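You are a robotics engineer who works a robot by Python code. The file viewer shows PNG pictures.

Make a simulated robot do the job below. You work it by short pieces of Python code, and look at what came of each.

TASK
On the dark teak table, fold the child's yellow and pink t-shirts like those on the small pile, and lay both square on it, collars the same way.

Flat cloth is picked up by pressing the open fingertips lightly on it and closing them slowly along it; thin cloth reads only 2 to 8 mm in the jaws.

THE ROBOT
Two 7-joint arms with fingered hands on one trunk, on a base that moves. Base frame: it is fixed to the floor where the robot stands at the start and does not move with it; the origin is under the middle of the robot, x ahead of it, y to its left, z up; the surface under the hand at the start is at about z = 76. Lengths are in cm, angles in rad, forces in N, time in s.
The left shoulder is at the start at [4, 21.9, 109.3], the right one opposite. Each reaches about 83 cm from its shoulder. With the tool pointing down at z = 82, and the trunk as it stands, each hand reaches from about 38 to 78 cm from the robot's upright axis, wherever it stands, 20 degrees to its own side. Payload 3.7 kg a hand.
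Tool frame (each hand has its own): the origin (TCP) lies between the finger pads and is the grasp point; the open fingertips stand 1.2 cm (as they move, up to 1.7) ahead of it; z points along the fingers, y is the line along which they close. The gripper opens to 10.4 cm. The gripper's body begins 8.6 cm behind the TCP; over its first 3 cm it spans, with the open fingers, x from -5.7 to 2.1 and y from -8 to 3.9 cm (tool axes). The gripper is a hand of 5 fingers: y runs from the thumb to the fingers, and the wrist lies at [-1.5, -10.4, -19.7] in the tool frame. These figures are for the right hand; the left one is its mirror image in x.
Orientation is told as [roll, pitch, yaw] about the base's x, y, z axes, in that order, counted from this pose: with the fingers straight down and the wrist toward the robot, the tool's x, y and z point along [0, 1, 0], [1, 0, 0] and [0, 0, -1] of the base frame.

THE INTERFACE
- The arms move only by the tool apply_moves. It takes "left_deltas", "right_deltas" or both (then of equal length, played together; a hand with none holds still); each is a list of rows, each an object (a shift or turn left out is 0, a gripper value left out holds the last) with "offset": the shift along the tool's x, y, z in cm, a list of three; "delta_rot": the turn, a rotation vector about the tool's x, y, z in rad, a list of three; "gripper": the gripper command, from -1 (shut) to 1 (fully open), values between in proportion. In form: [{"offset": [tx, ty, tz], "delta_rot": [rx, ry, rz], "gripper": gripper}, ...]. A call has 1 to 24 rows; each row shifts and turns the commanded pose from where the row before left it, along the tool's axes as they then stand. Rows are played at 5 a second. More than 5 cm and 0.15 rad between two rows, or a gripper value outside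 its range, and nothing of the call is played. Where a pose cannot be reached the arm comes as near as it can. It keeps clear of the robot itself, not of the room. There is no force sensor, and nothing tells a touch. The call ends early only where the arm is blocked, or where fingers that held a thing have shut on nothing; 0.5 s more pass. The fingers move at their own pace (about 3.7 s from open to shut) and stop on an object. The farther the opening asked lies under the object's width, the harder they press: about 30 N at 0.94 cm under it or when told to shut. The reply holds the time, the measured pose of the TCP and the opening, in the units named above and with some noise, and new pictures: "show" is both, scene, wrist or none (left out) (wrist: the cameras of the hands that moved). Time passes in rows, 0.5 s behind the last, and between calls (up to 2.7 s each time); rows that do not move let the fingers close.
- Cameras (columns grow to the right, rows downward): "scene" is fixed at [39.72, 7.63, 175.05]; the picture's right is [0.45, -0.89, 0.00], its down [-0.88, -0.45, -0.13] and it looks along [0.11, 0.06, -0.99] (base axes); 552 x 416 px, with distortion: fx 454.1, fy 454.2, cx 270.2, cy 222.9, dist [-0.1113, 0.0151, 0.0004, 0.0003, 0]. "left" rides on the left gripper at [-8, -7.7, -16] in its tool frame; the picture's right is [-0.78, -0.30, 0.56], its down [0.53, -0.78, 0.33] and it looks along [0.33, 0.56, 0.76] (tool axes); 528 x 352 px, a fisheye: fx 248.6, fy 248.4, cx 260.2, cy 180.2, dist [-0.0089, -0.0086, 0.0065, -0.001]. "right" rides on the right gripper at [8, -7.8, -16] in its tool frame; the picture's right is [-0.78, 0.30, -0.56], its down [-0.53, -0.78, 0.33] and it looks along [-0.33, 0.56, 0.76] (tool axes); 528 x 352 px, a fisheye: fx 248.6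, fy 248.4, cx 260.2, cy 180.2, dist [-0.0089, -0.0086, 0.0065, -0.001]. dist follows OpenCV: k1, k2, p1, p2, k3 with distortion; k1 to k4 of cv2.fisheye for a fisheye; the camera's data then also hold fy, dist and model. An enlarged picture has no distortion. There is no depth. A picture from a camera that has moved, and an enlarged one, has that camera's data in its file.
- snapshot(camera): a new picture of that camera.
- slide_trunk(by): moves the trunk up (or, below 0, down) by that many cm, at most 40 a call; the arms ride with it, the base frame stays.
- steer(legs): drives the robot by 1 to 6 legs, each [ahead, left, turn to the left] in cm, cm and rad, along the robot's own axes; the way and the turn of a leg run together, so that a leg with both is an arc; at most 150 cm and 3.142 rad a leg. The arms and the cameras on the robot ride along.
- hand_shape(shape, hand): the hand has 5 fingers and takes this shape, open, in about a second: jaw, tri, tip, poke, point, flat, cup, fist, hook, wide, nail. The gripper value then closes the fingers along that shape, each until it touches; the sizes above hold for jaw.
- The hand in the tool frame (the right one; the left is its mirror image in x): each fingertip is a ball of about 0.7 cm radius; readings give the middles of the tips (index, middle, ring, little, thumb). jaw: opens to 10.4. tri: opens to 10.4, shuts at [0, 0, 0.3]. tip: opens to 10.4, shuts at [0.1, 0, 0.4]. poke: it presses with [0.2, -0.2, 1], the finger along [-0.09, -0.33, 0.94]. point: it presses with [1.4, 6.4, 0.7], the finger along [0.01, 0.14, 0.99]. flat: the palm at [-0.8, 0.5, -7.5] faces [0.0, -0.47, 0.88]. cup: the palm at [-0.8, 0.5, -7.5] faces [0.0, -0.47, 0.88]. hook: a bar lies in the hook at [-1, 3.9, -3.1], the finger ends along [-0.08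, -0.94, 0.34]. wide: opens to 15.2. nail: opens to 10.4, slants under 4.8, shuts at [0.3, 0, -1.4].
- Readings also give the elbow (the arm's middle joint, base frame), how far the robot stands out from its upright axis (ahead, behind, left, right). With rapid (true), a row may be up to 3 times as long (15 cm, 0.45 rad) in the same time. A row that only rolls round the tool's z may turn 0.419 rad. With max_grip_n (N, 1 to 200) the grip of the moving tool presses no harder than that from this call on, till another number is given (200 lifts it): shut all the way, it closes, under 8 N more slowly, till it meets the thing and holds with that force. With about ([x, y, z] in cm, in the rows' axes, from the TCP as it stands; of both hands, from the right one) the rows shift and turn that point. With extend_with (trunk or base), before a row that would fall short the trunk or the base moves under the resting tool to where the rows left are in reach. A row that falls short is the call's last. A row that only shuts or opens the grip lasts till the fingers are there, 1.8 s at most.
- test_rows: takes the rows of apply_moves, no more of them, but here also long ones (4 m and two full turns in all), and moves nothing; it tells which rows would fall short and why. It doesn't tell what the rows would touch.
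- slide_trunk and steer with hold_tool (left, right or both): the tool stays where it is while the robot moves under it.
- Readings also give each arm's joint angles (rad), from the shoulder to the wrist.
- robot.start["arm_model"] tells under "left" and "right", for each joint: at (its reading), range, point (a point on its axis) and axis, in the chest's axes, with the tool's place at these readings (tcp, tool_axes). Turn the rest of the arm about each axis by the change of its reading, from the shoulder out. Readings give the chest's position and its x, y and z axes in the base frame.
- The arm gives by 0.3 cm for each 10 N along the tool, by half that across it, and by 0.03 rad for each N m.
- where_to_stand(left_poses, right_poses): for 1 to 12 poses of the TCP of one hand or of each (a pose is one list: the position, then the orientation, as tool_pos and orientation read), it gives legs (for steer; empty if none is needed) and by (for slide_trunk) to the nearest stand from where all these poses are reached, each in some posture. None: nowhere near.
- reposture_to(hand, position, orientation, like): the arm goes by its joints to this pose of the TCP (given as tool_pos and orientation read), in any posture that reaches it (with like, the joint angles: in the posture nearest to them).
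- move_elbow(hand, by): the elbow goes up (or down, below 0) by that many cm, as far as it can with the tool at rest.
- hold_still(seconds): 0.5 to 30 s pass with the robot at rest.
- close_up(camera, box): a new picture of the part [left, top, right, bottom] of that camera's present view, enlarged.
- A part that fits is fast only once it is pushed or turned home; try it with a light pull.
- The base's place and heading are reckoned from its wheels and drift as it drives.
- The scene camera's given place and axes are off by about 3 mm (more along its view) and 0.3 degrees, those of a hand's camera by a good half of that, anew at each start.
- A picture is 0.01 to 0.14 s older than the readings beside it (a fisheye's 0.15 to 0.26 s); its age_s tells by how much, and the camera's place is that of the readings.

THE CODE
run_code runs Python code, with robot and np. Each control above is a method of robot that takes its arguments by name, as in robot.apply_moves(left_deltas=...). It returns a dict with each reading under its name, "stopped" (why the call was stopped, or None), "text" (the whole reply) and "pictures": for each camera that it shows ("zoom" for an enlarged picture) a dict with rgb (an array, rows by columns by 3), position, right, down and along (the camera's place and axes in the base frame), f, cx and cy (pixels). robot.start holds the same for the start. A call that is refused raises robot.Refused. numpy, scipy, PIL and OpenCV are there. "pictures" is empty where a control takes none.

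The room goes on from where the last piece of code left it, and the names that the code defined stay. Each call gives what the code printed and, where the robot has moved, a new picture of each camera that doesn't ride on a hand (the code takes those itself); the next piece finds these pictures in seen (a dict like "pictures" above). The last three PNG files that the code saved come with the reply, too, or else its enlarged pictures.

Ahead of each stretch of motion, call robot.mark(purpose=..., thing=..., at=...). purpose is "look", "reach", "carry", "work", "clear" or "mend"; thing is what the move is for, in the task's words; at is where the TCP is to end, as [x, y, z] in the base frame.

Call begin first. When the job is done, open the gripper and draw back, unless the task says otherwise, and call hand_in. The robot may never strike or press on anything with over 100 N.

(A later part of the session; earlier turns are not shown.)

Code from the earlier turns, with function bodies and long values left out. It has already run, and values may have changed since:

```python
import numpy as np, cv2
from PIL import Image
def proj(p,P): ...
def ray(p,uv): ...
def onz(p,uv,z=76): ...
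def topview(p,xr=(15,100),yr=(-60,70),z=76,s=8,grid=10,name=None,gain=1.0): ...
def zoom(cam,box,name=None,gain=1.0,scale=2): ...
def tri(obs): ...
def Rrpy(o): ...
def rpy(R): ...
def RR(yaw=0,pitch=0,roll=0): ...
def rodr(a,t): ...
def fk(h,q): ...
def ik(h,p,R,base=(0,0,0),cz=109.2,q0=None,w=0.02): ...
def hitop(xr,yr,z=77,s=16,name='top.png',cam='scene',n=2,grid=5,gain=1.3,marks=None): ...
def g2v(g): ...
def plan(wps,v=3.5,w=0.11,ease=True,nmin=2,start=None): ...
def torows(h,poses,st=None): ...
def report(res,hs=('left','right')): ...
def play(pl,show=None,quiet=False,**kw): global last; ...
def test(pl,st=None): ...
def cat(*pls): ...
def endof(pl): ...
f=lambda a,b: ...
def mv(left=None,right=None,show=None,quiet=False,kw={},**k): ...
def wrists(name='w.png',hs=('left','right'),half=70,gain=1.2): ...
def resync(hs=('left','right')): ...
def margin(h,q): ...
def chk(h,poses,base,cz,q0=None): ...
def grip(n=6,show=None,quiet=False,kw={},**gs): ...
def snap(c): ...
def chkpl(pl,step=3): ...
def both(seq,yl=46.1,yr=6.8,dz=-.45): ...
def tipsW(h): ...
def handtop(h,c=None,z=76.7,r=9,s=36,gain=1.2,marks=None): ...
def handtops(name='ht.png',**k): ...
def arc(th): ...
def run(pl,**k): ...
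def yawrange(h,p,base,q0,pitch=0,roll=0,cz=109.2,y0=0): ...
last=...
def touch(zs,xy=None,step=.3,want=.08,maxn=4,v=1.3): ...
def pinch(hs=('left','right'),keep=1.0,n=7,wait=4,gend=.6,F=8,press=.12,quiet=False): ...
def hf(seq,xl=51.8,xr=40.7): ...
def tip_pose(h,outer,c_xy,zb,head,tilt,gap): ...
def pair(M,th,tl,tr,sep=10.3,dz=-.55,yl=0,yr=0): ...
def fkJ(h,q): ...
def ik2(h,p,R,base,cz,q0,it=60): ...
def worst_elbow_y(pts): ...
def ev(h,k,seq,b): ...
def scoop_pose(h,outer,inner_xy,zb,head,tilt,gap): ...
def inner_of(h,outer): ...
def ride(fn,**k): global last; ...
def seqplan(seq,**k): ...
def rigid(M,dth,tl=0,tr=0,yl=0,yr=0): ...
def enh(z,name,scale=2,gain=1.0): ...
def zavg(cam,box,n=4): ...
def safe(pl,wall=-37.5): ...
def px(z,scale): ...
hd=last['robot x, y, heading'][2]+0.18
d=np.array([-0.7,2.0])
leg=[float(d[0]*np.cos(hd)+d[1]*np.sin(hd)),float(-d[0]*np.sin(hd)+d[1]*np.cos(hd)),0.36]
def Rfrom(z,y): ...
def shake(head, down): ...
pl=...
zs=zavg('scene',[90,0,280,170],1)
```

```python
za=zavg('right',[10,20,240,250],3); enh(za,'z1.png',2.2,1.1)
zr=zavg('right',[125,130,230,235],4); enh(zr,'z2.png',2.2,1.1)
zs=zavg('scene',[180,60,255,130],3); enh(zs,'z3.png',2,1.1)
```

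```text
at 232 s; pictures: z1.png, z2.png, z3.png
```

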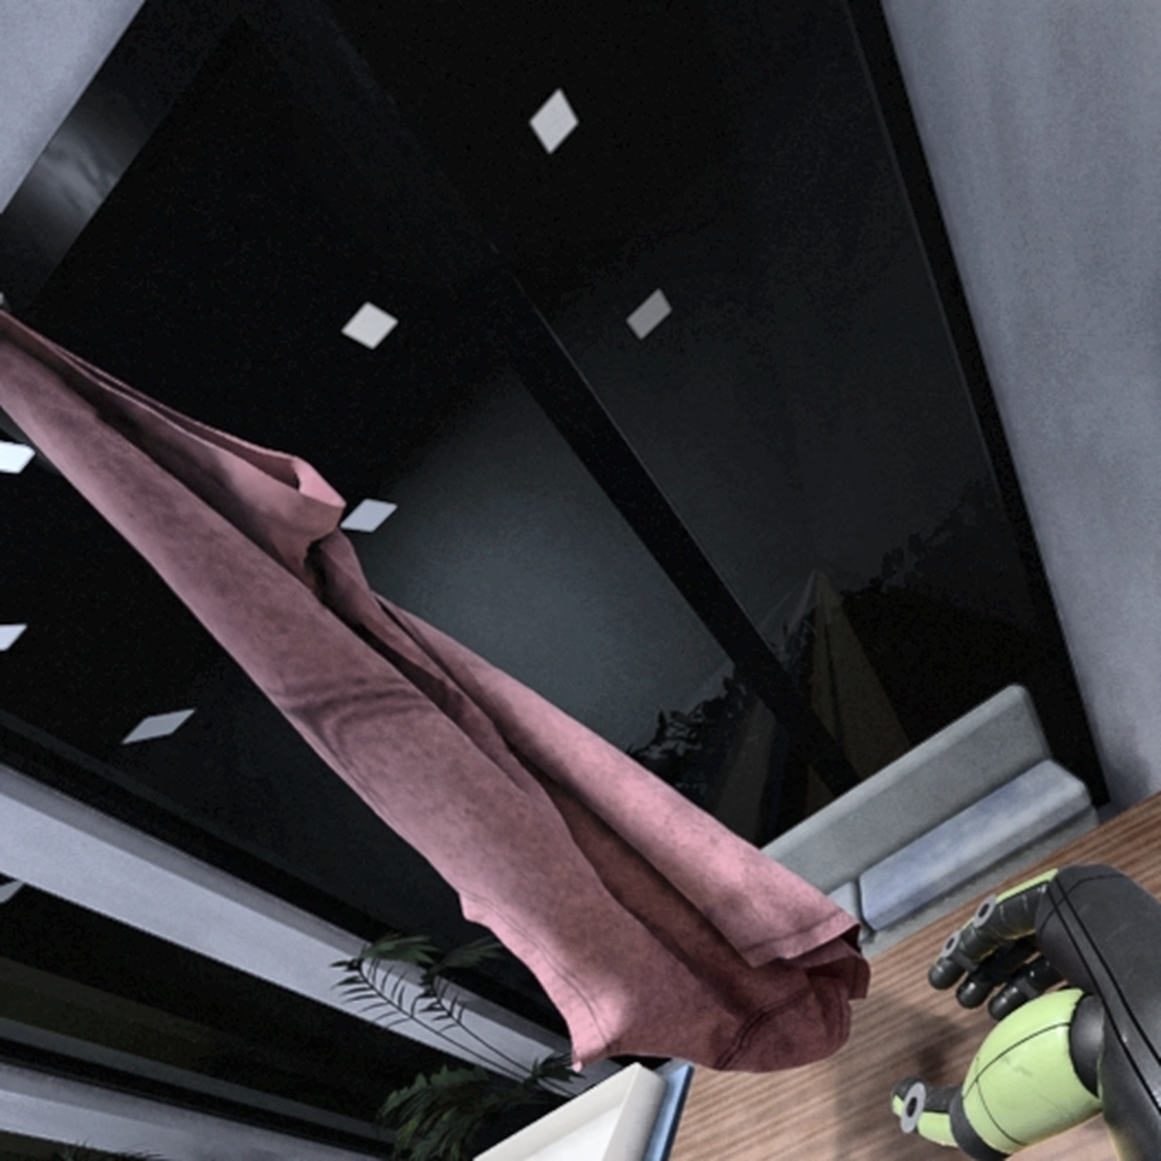

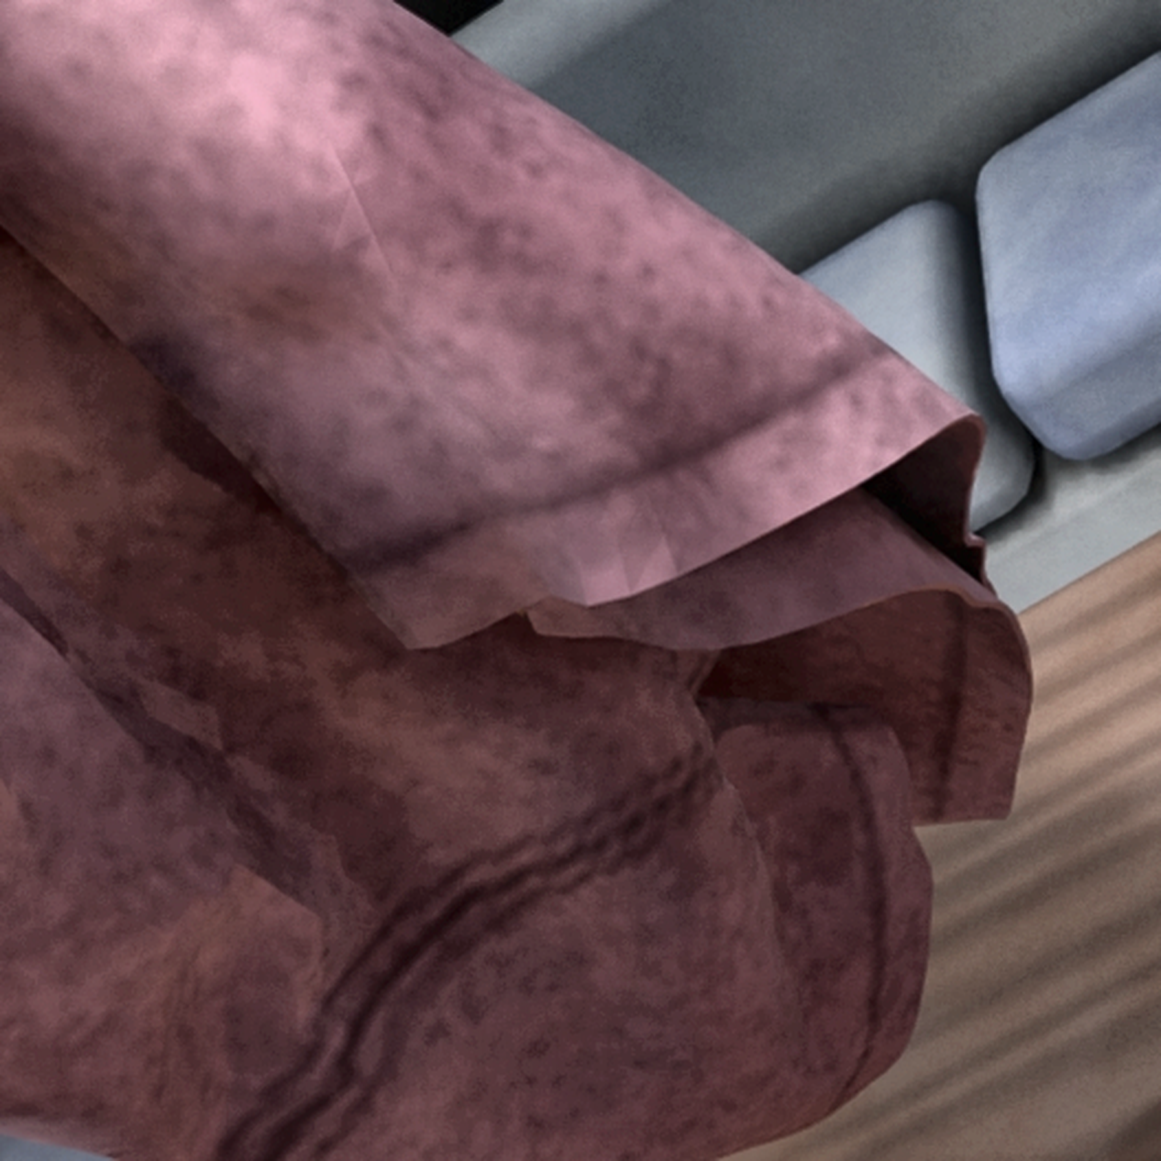

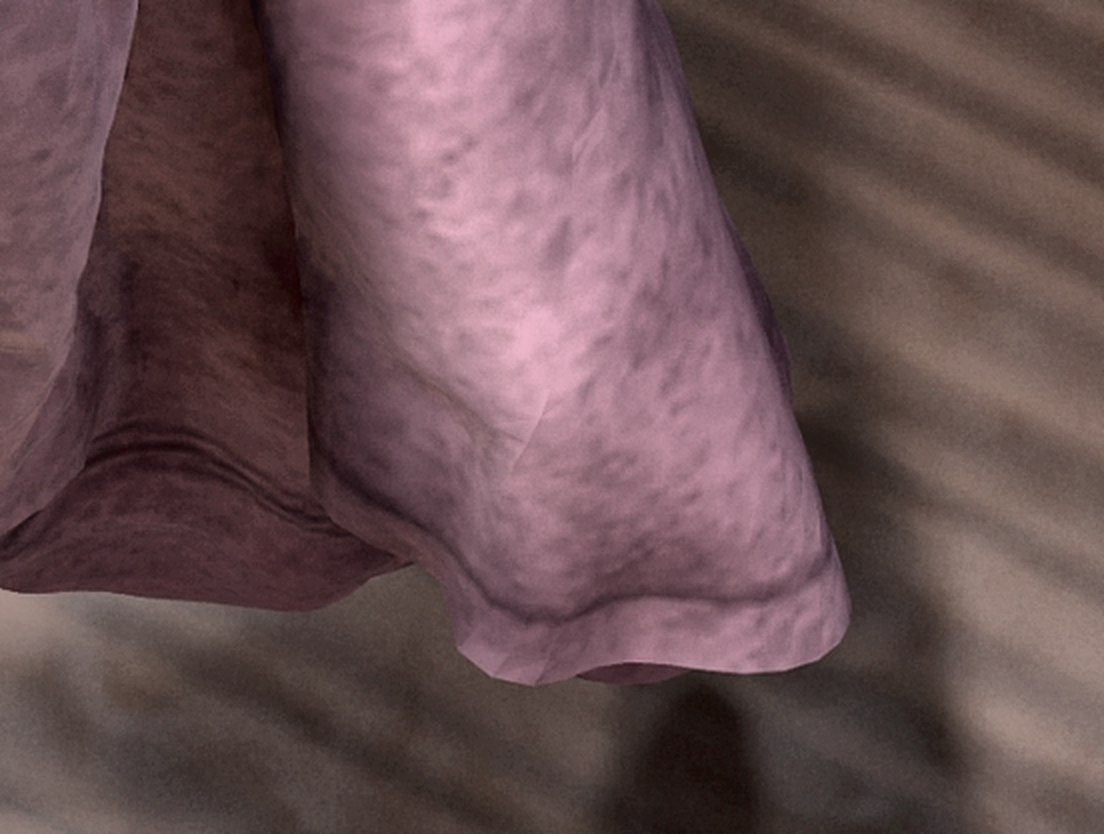

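```python
pr,ps=px(zr,2.2),px(zs,2)
print('L',tri([pr(410,647),ps(332,524)]),tri([pr(345,565),ps(312,452)]))
print('dent',tri([pr(535,603),ps(412,562)]))
print('M',tri([pr(625,595),ps(522,685)]))
print('R',tri([pr(975,415),ps(845,640)]))
print('inner',tri([pr(700,650),ps(640,682)]))
print(zr['position'])
c=proj(snap('right'),tri([pr(410,647),ps(332,524)])[0]); z2=zavg('right',[int(c[0]-30),int(c[1]-45),int(c[0]+25),int(c[1]+10)],5); enh(z2,'z2.png',1.8,1.5)
c=proj(snap('left'),tri([pr(410,647),ps(332,524)])[0]); print(c)
z3=zavg('left',[330,270,450,352],3); enh(z3,'z3.png',2,1.3)
```

```text
L (array([ 60.85,  31.95, 101.35]), [0.25, 0.25]) (array([ 61.41,  32.17, 102.56]), [0.41, 0.41])
dent (array([ 61.1 ,  30.6 , 100.81]), [0.45, 0.45])
M (array([ 59.99,  28.55, 100.91]), [0.11, 0.11])
R (array([63.56, 24.93, 98.47]), [0.35, 0.35])
inner (array([61.02, 28.17, 99.09]), [0.63, 0.63])
[ 35.42  13.94 115.18]
[395.72 358.84]
at 232 s; pictures: z2.png, z3.png
```

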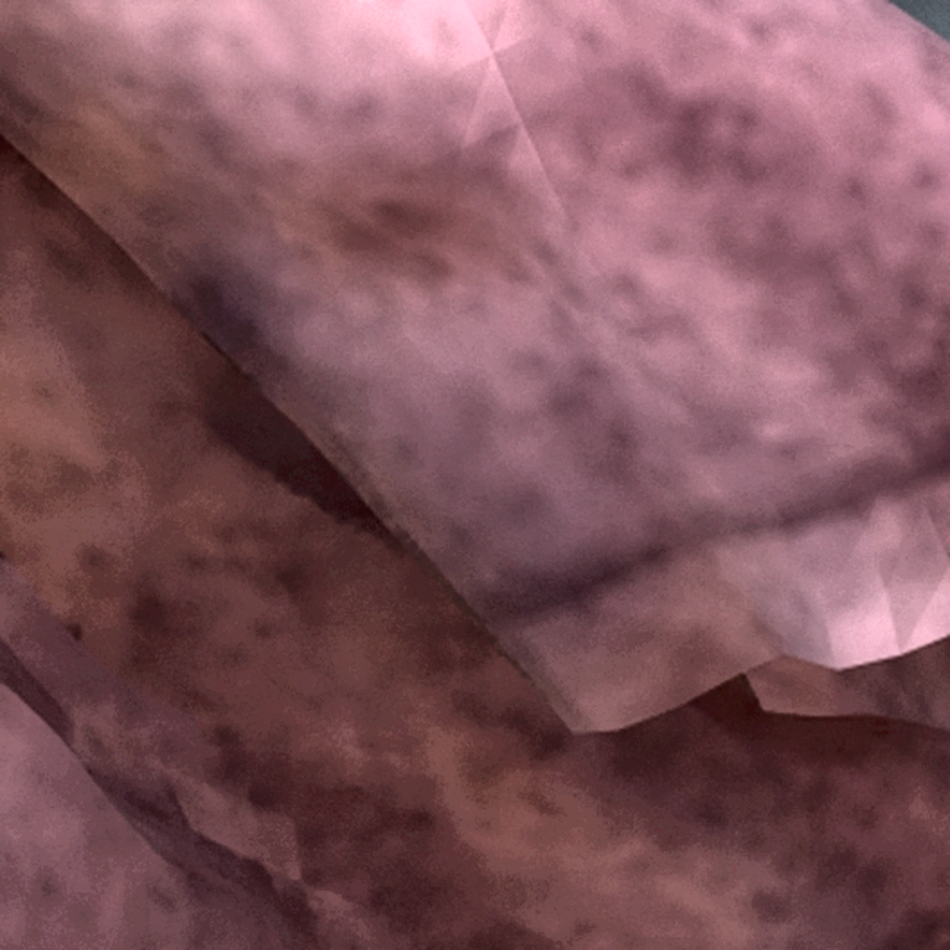

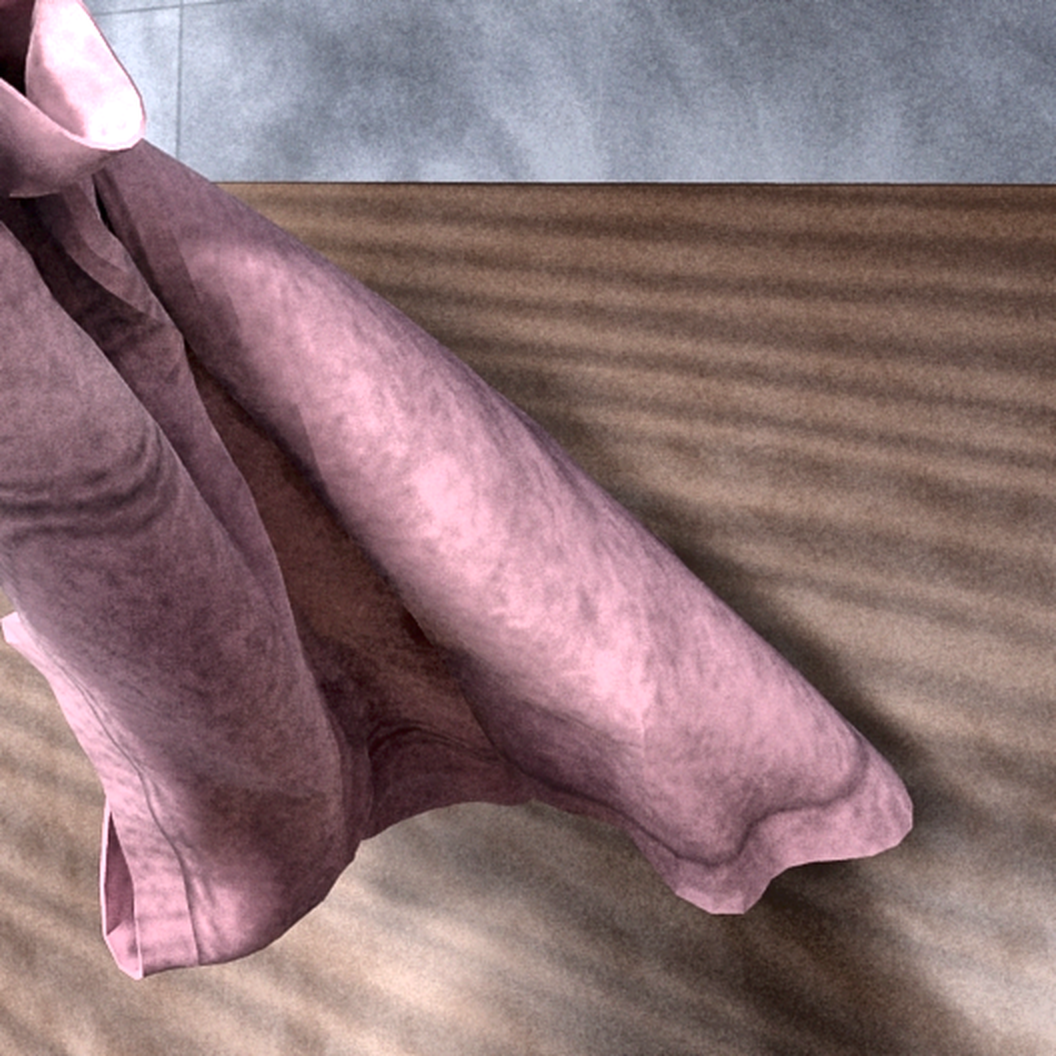

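```python
pl=plan({'right':[((50,17,102),shake(38,16),5.5),((55,16.3,103.3),shake(14,8),6.3)],'left':[((65.3,28,135),RR(32,-32),None),((65.6,22,135),RR(39,-34),None)]},v=1.6,w=.09)
run(pl); print(last['left_fingertips'])
last=robot.hold_still(seconds=1.0)
wrists(half=80,gain=1.4)
zs=zavg('scene',[215,60,315,160],1); enh(zs,'z1.png',2,1.1)
zr=zavg('right',[150,90,290,230],1); enh(zr,'z2.png',2,1.1)
```

```text
right margin 0.05 j6 row 8 emax 0.00 elbow zmin 93 ymin -20 end [30.72 -5.09 92.79]
  left margin 0.05 j2 row 8 emax 3.31 elbow zmin 127 ymin 13 end [ 26.24  28.22 127.12]
  11 rows: ['left hand would fall short: row 5, 6, 7, 8, 9, 10 (row 5: the arm is stretched; short by 0.4 cm and 0.0 rad; the last pose is in reach with the trunk moved by 10.0 cm; with extend_with the robot looks for a place from which the rows are in reach)']
Traceback (most recent call last):
  File "code94", line 3, in <module>
    run(pl); print(last['left_fingertips'])
    ~~~^^^^
  File "code39", line 17, in run
    if not safe(pl): raise RuntimeError('path not safe, not played')
                     ^^^^^^^^^^^^^^^^^^^^^^^^^^^^^^^^^^^^^^^^^^^^^^^
RuntimeError: path not safe, not played
at 232 s; pictures: scene
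```

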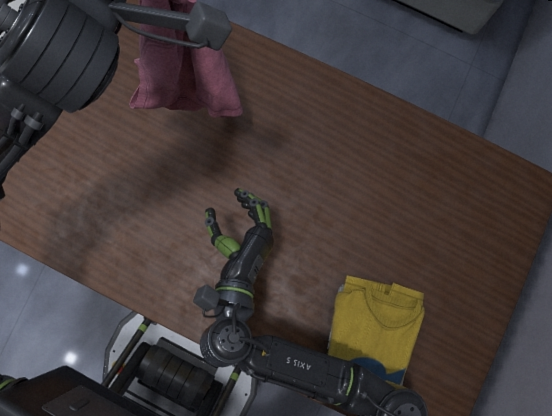

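```python
B=(-0.52,19.28,0.1)
for p,yaw,pit in [((62,25,132),45,-45),((61,27,132),55,-45),((63,25,132),45,-55),((62,28,132),55,-55),((60,28,132),60,-40)]:
    q,e,pts=ik('left',p,RR(yaw,pit),B,109,q0=np.array(last['left_joint angles'])); print('L',p,yaw,pit,round(e,2),margin('left',q),q)
for p,hd_,dn in [((53,19,100),20,15),((53,19,100),30,15),((53,19,100),30,25),((62,23,100),30,15),((62,23,100),20,25)]:
    q,e,pts=ik('right',p,shake(hd_,dn),B,109,q0=np.array(last['right_joint angles'])); print('R',p,hd_,dn,round(e,2),margin('right',q),q,pts[3])
```

```text
L (62, 25, 132) 45 -45 0.0 (np.float64(0.14069169811088567), 2) [ 2.16 -0.26 -1.52  0.56  0.5  -1.75  1.17]
L (61, 27, 132) 55 -45 0.35 (np.float64(0.050000000009317036), 2) [ 2.16 -0.35 -1.57  0.36  0.46 -1.79  1.16]
L (63, 25, 132) 45 -55 0.0 (np.float64(0.19161228968944627), 2) [ 2.12 -0.21 -1.6   0.71  0.38 -1.75  1.25]
L (62, 28, 132) 55 -55 0.0 (np.float64(0.13550839992582114), 2) [ 2.12 -0.27 -1.65  0.56  0.37 -1.81  1.23]
L (60, 28, 132) 60 -40 1.12 (np.float64(0.050000000000125555), 2) [ 2.18 -0.35 -1.57  0.32  0.51 -1.85  1.16]
R (53, 19, 100) 20 15 0.0 (np.float64(0.050000000000000266), 6) [ 0.96  0.11 -1.18  1.95 -0.47 -1.96  2.56] [29.88 -4.47 91.4 ]
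R (53, 19, 100) 30 15 0.0 (np.float64(0.16896761909205127), 6) [ 1.09  0.28 -1.3   2.05 -0.23 -1.84  2.71] [31.26 -9.79 95.25]
R (53, 19, 100) 30 25 0.0 (np.float64(0.08735101840481607), 6) [ 1.29  0.29 -1.37  2.03  0.1  -1.92  2.75] [ 33.37  -9.86 100.82]
R (62, 23, 100) 30 15 0.0 (np.float64(0.19190452871127528), 7) [ 1.24  0.16 -1.36  1.64 -0.11 -1.59  2.81] [33.56 -5.98 99.26]
R (62, 23, 100) 20 25 0.0 (np.float64(0.20564894602345363), 6) [ 1.36  0.03 -1.38  1.48  0.09 -1.8   2.77] [ 34.6   -1.82 102.65]
at 232 s; pictures: none, as the robot has not moved
```

```python
pl=plan({'right':[((50,18,100.6),shake(42,18),5.5),((52,18.2,100.3),shake(27,12),6.3)],'left':[((63.5,30,133.5),RR(33,-38),None),((62.3,26.5,132),RR(42,-45),None)]},v=1.3,w=.07)
run(pl); print(last['left_fingertips'])
last=robot.hold_still(seconds=1.0)
wrists(half=80,gain=1.4)
zs=zavg('scene',[190,70,290,170],1); enh(zs,'z1.png',2,1.1)
zr=zavg('right',[140,90,290,240],1); enh(zr,'z2.png',2,1.1)
```

```text
right margin 0.08 j6 row 9 emax 0.00 elbow zmin 97 ymin -20 end [ 32.19 -10.13  97.49]
  left margin 0.24 j6 row 9 emax 0.00 elbow zmin 126 ymin 13 end [ 29.28  34.59 126.4 ]
  10 rows: ['every row is in reach']
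right pos [ 51.98  18.28 100.31] err [-0.02  0.08  0.01] rpy [ 78.1  -0.1 -63.1] aerr 0.004 gap 6.38 q [ 0.89  0.21 -1.16  2.09 -0.48 -1.84  2.54]
left pos [ 62.27  26.51 131.92] err [-0.03  0.01 -0.08] rpy [  0.  -45.1  41.9] aerr 0.003 gap 0.68 q [ 2.16 -0.11 -1.49  0.81  0.5  -1.8   1.2 ]
t 234.2 stopped None chest [0.12, 19.11, 109.02] base [-0.52, 19.28, 0.002]
[[-0.63, 0.86, 0.26], [1.02, 0.79, 0.26], [2.67, 0.49, -0.06], [4.34, 0.79, -1.22], [-0.07, -0.55, 0.11]]
at 238 s; pictures: scene, w.png, z1.png, z2.png
```

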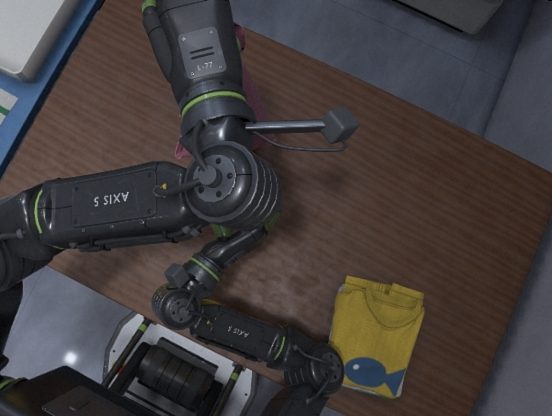

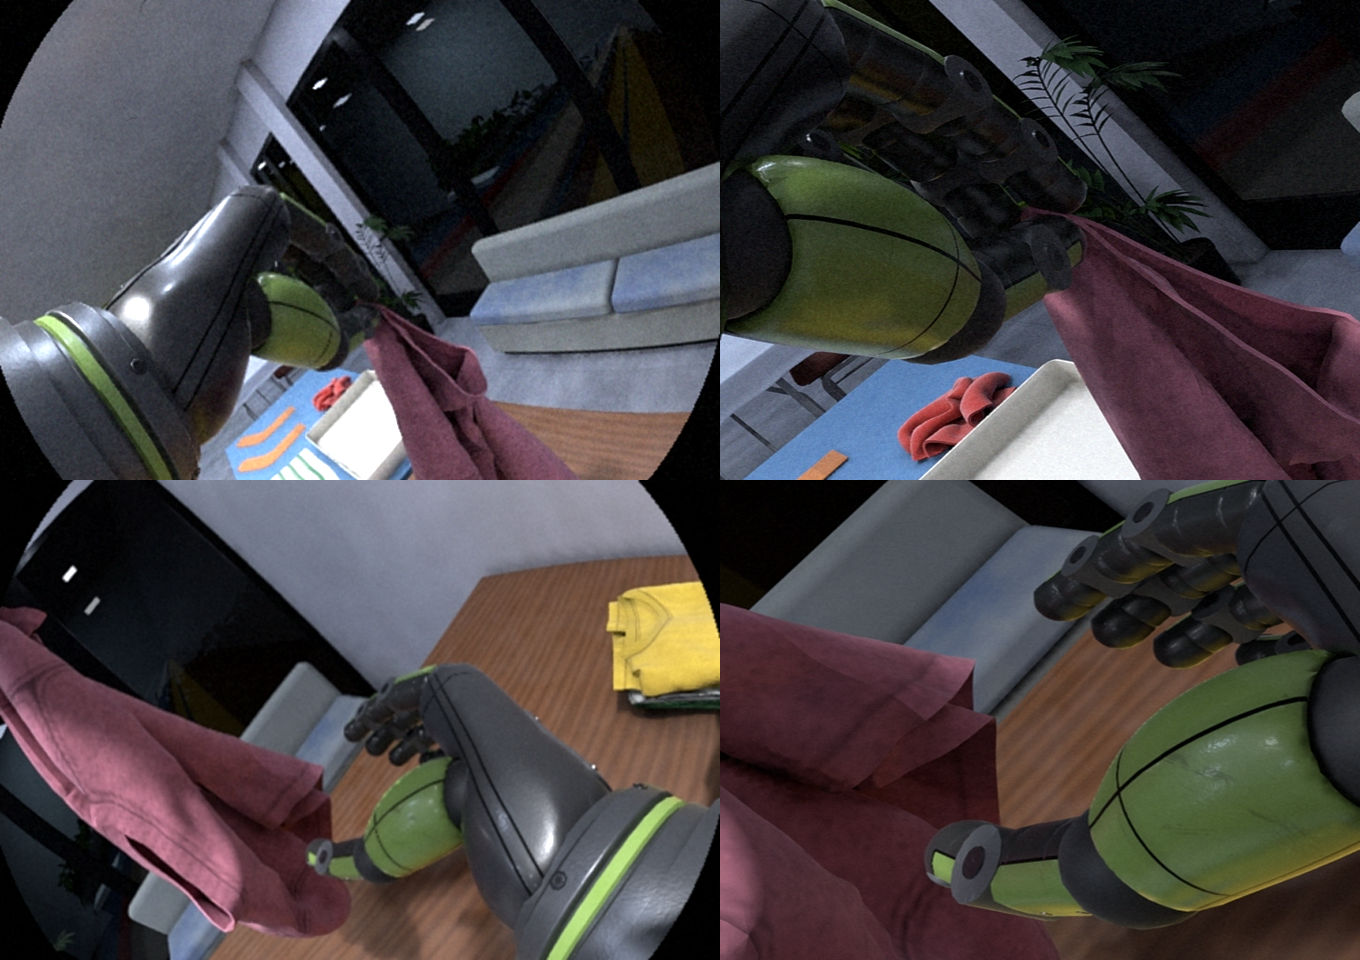

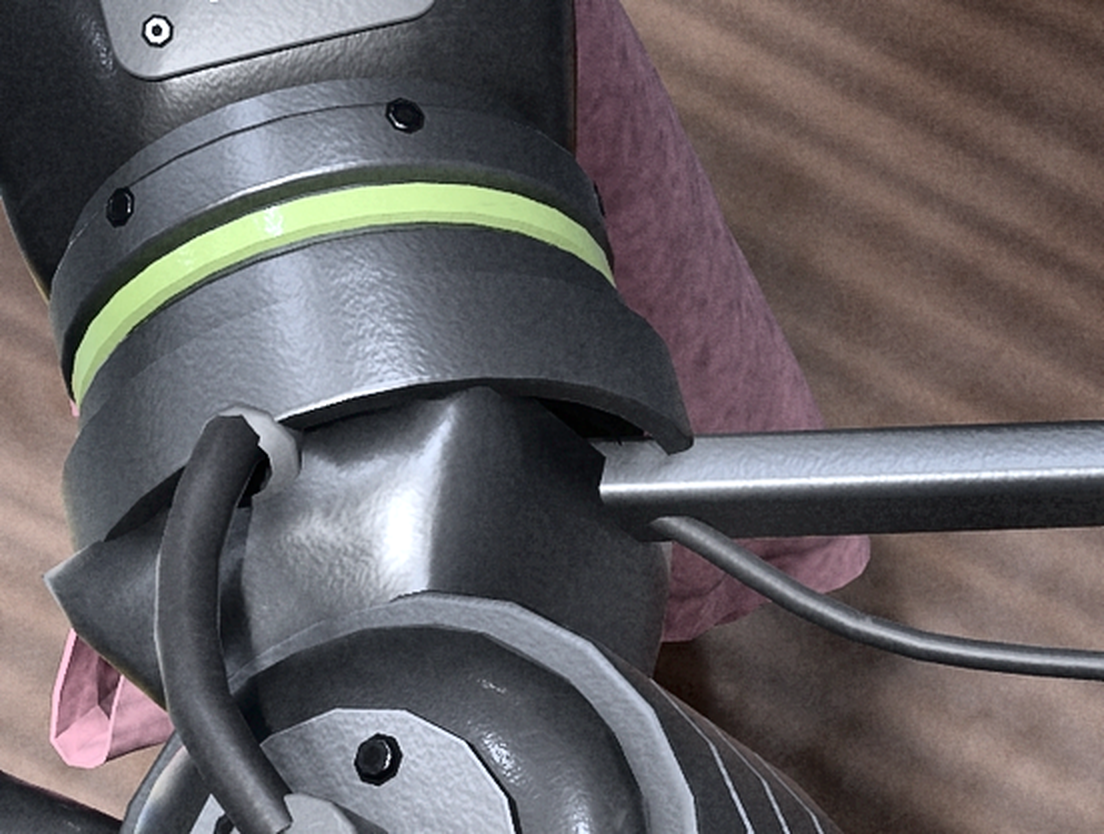

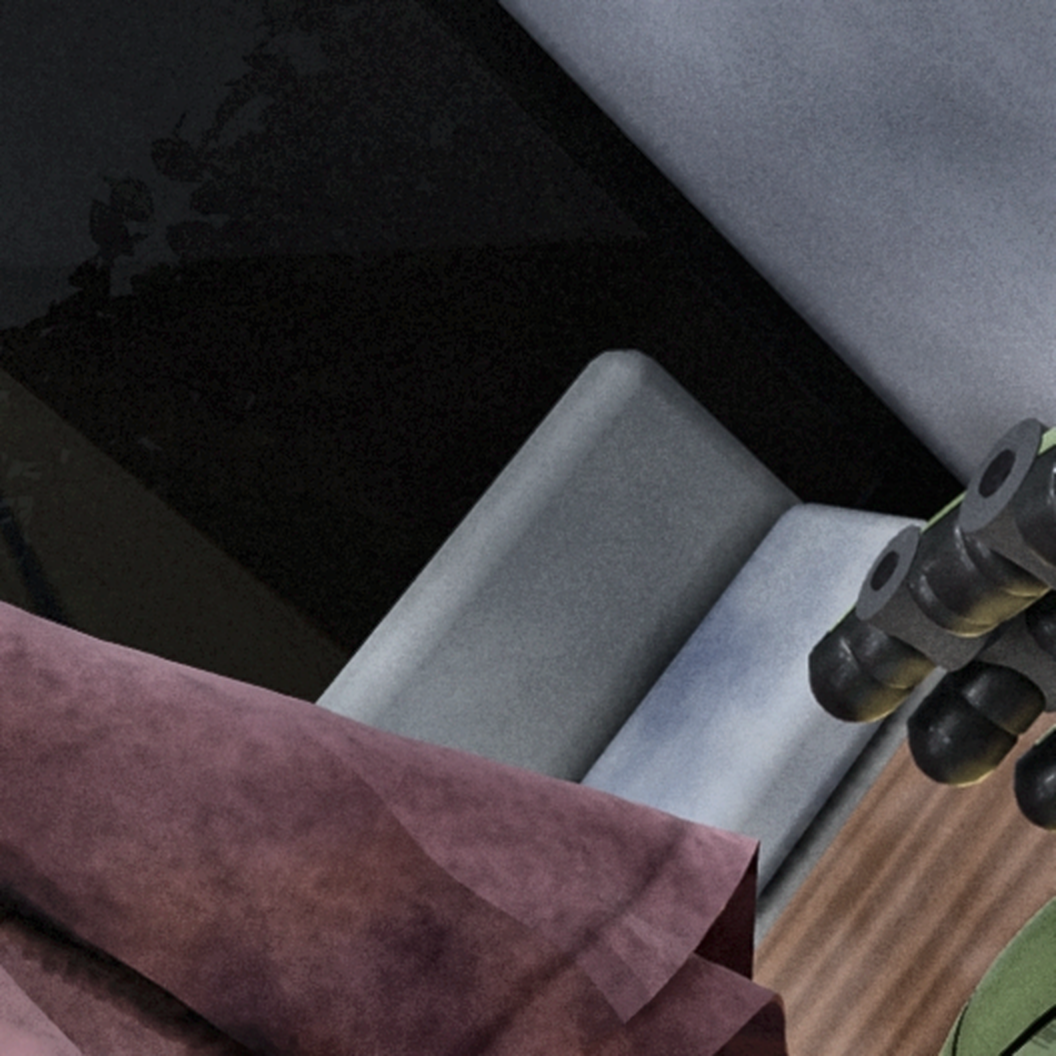

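```python
pr=snap('right'); pl_=snap('left'); ps=snap('scene')
Image.fromarray(np.hstack([cv2.resize(pr['rgb'],(1056,704),interpolation=cv2.INTER_CUBIC)])).save('a.png')
Image.fromarray(np.hstack([cv2.resize(ps['rgb'],(1104,832),interpolation=cv2.INTER_CUBIC)])).save('b.png')
zr=zavg('right',[160,150,340,290],4); enh(zr,'c.png',2)
print(zr['rgb'].shape, pr['position'])
```

```text
(528, 528, 3) [ 35.84  19.   111.44]
at 238 s; pictures: a.png, b.png, c.png
```

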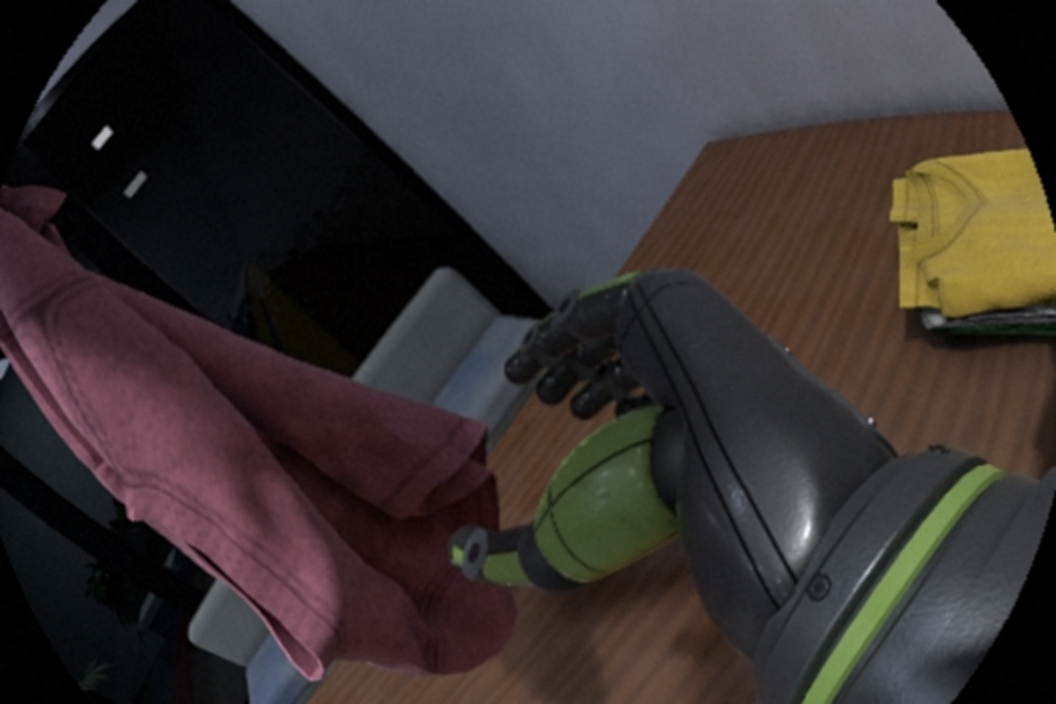

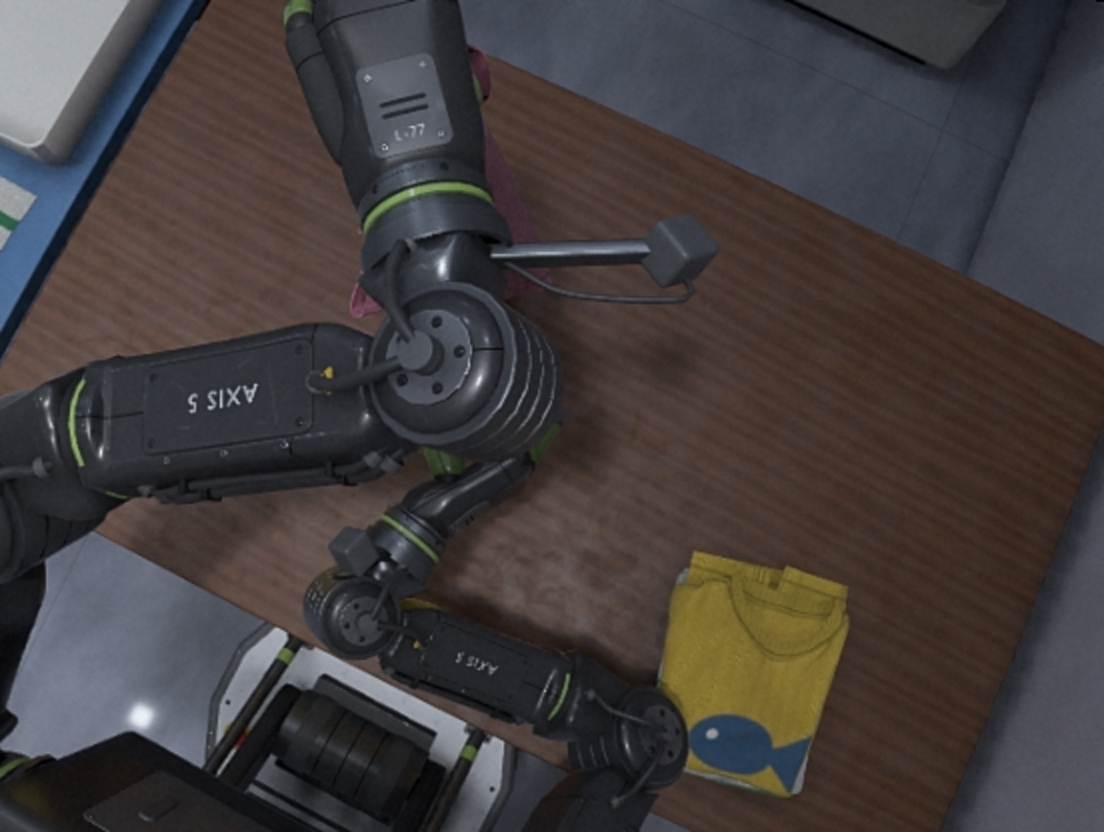

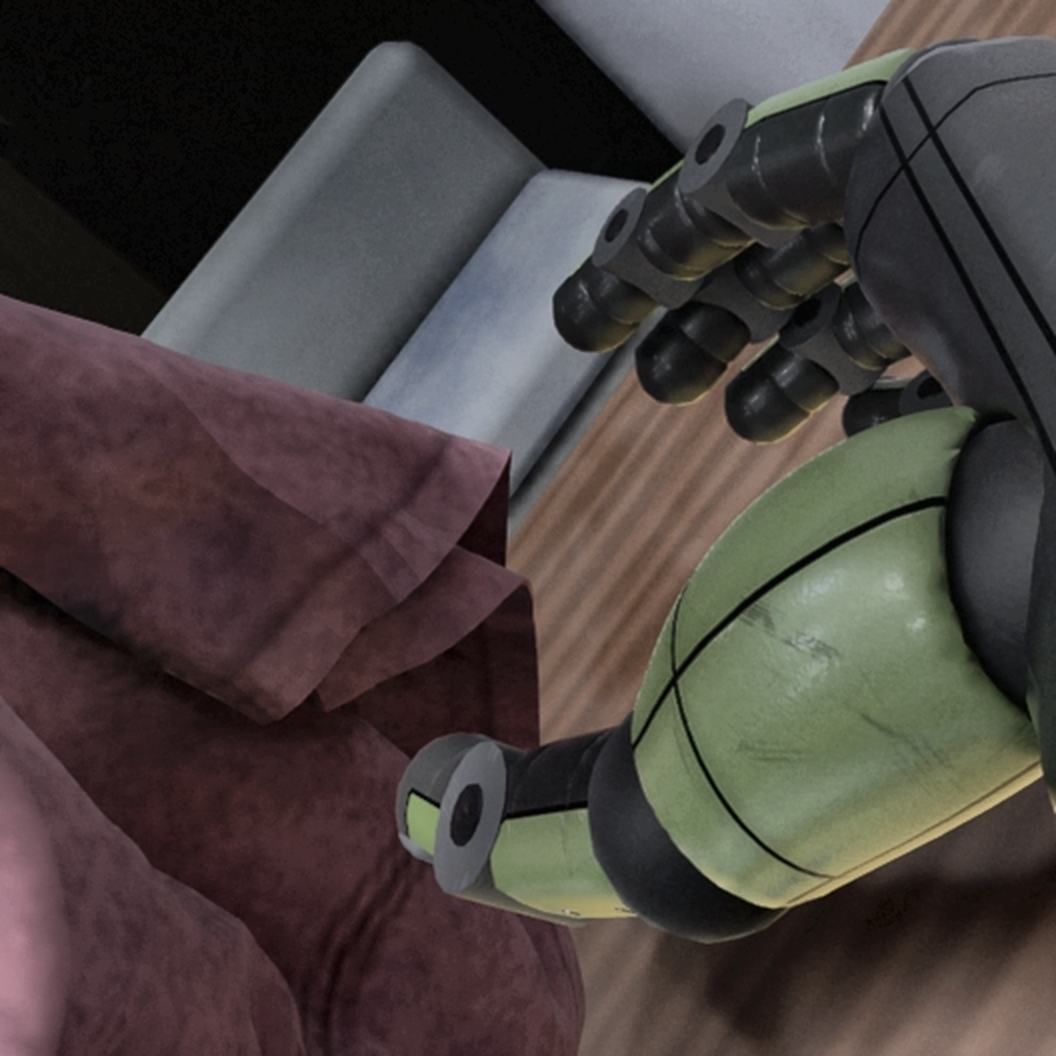

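```python
def upright(p,target,half_deg=35,size=900,gain=1.4):
    c=p['position']; f=np.array(target,float)-c; f/=np.linalg.norm(f)
    r=np.cross(f,[0,0,1]); r/=np.linalg.norm(r); d=np.cross(f,r)
    F=size/2/np.tan(np.radians(half_deg))
    uu,vv=np.meshgrid(np.arange(size),np.arange(size))
    P=c+30*(f+((uu-size/2)/F)[...,None]*r+((vv-size/2)/F)[...,None]*d)
    uv=proj(p,P.reshape(-1,3)).reshape(size,size,2).astype(np.float32)
    im=cv2.remap(p['rgb'],uv[...,0],uv[...,1],cv2.INTER_CUBIC)
    return dict(rgb=np.clip(im*gain,0,255).astype(np.uint8),position=c,right=r,down=d,along=f,f=F,cx=size/2,cy=size/2)
def savg(c,n=4):
    ps=[snap(c) for _ in range(n)]; p=dict(ps[0]); p['rgb']=np.mean([a['rgb'] for a in ps],0).astype(np.uint8); return p
pr=savg('right'); pl_=savg('left')
ur=upright(pr,(60,26,102),45); enh(ur,'a.png',1.1)
Image.fromarray(cv2.resize(np.clip(pl_['rgb']*1.3,0,255).astype(np.uint8),(1056,704),interpolation=cv2.INTER_CUBIC)).save('b.png')
print(pl_['position'])
```

```text
[ 55.12   9.33 137.75]
at 238 s; pictures: a.png, b.png
```

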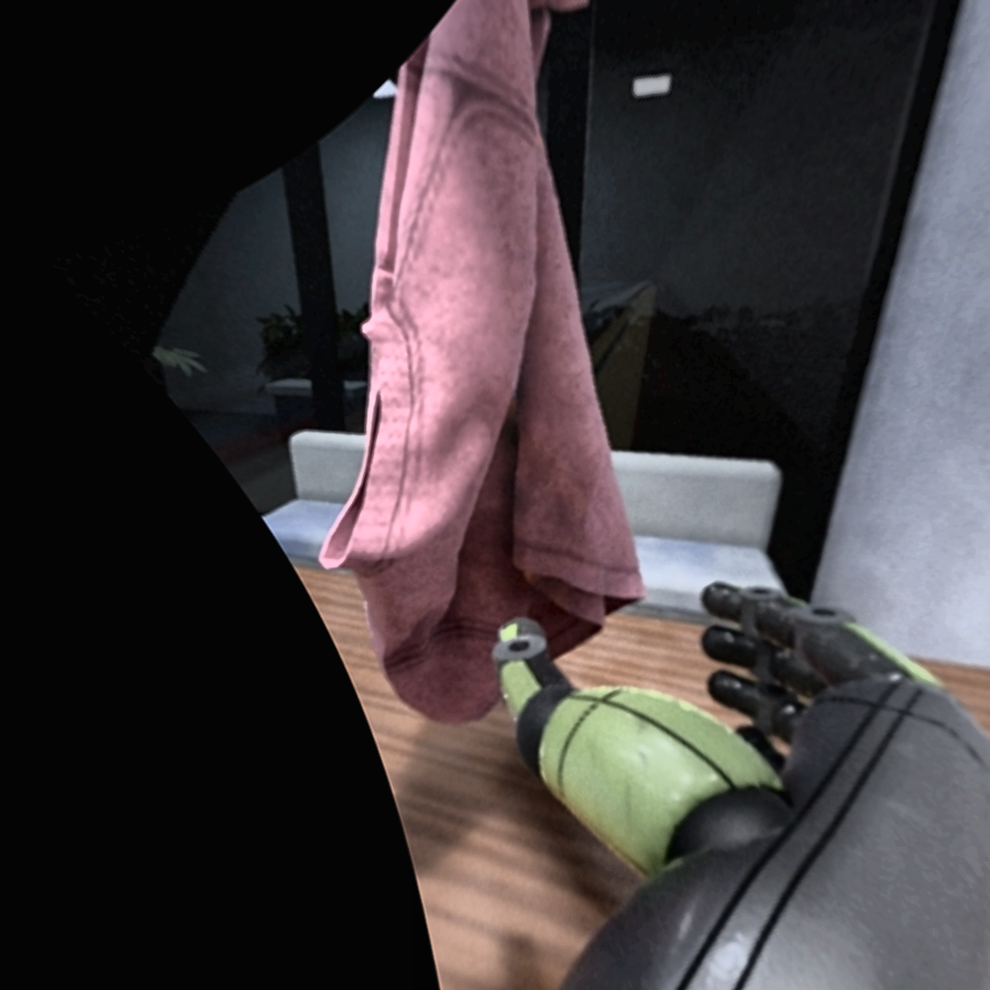

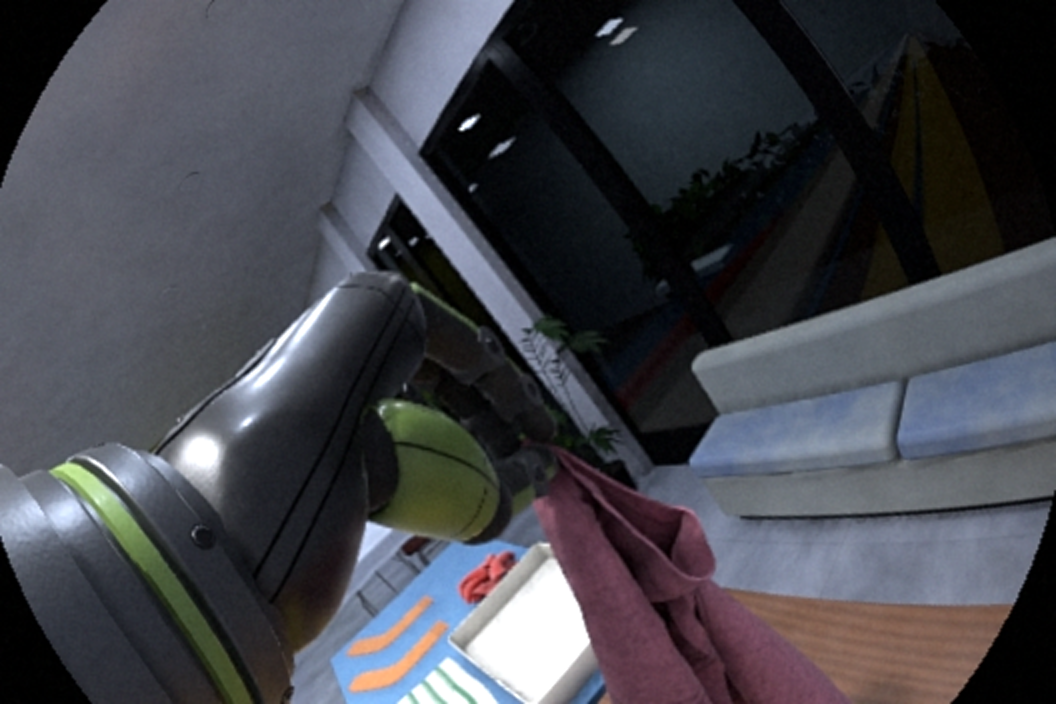

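```python
zr=zavg('right',[190,190,270,270],5); enh(zr,'a.png',2,1.2)
for n,P in dict(L=(59,23.3,98.4),M=(59.2,19.8,98),R=(63.7,17.5,95.5)).items():
    print(n,proj(zr,np.array(P))*2, proj(pr,np.array(P)))
print(tipsW('right'))
```

```text
L [263.36 764.94] [207.96 250.01]
M [540.82 437.56] [229.08 225.33]
R [675.89 241.7 ] [239.85 209.73]
[[ 54.13  15.1  100.8 ]
 [ 53.77  15.05  99.18]
 [ 53.2   14.45  97.56]
 [ 51.94  13.77  96.41]
 [ 50.47  21.88 100.3 ]]
at 238 s; pictures: a.png
```

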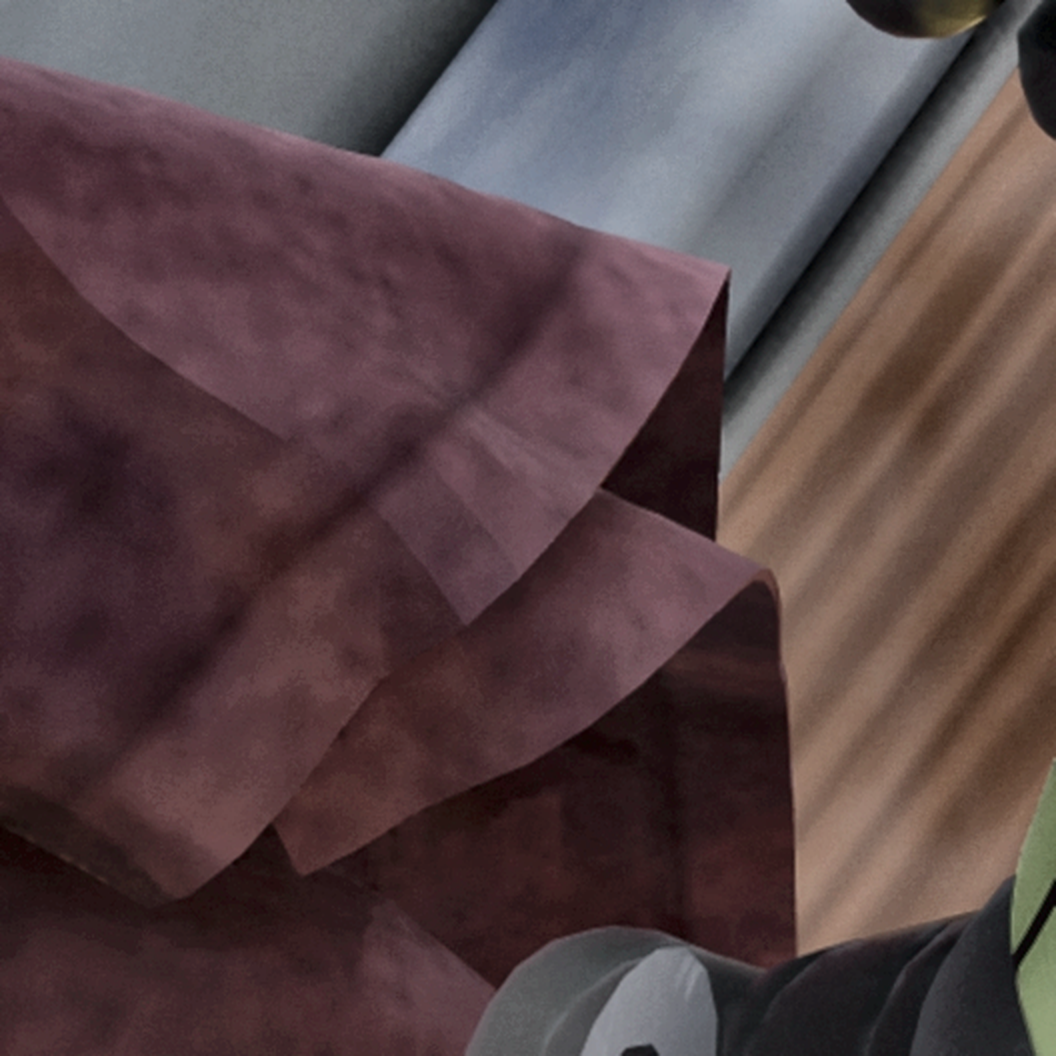

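```python
g=px(zr,2)
obs0={'L':g(170,900),'D':g(385,675),'M':g(468,625),'R':g(730,270),'L2':g(305,875),'R2':g(770,575)}
for n,zz in dict(L=98.3,D=97.7,M=97.8,R=95.4,L2=97,R2=95).items():
    print(n,[onz(*obs0[n],z=zz+dz)[0].round(1) for dz in (.7,0,-.7)])
```

```text
L [array([57.9, 24.3, 99. ]), array([59.1, 24.6, 98.3]), array([60.3, 24.9, 97.6])]
D [array([58.3, 22.1, 98.4]), array([59.5, 22.2, 97.7]), array([60.7, 22.4, 97. ])]
M [array([57.5, 21.3, 98.5]), array([58.7, 21.4, 97.8]), array([59.8, 21.5, 97.1])]
R [array([61.5, 17.5, 96.1]), array([62.6, 17.4, 95.4]), array([63.8, 17.4, 94.7])]
L2 [array([58.6, 23.8, 97.7]), array([59.7, 24. , 97. ]), array([60.9, 24.3, 96.3])]
R2 [array([58.5, 19.6, 95.7]), array([59.5, 19.6, 95. ]), array([60.5, 19.6, 94.3])]
at 238 s; pictures: none, as the robot has not moved
```

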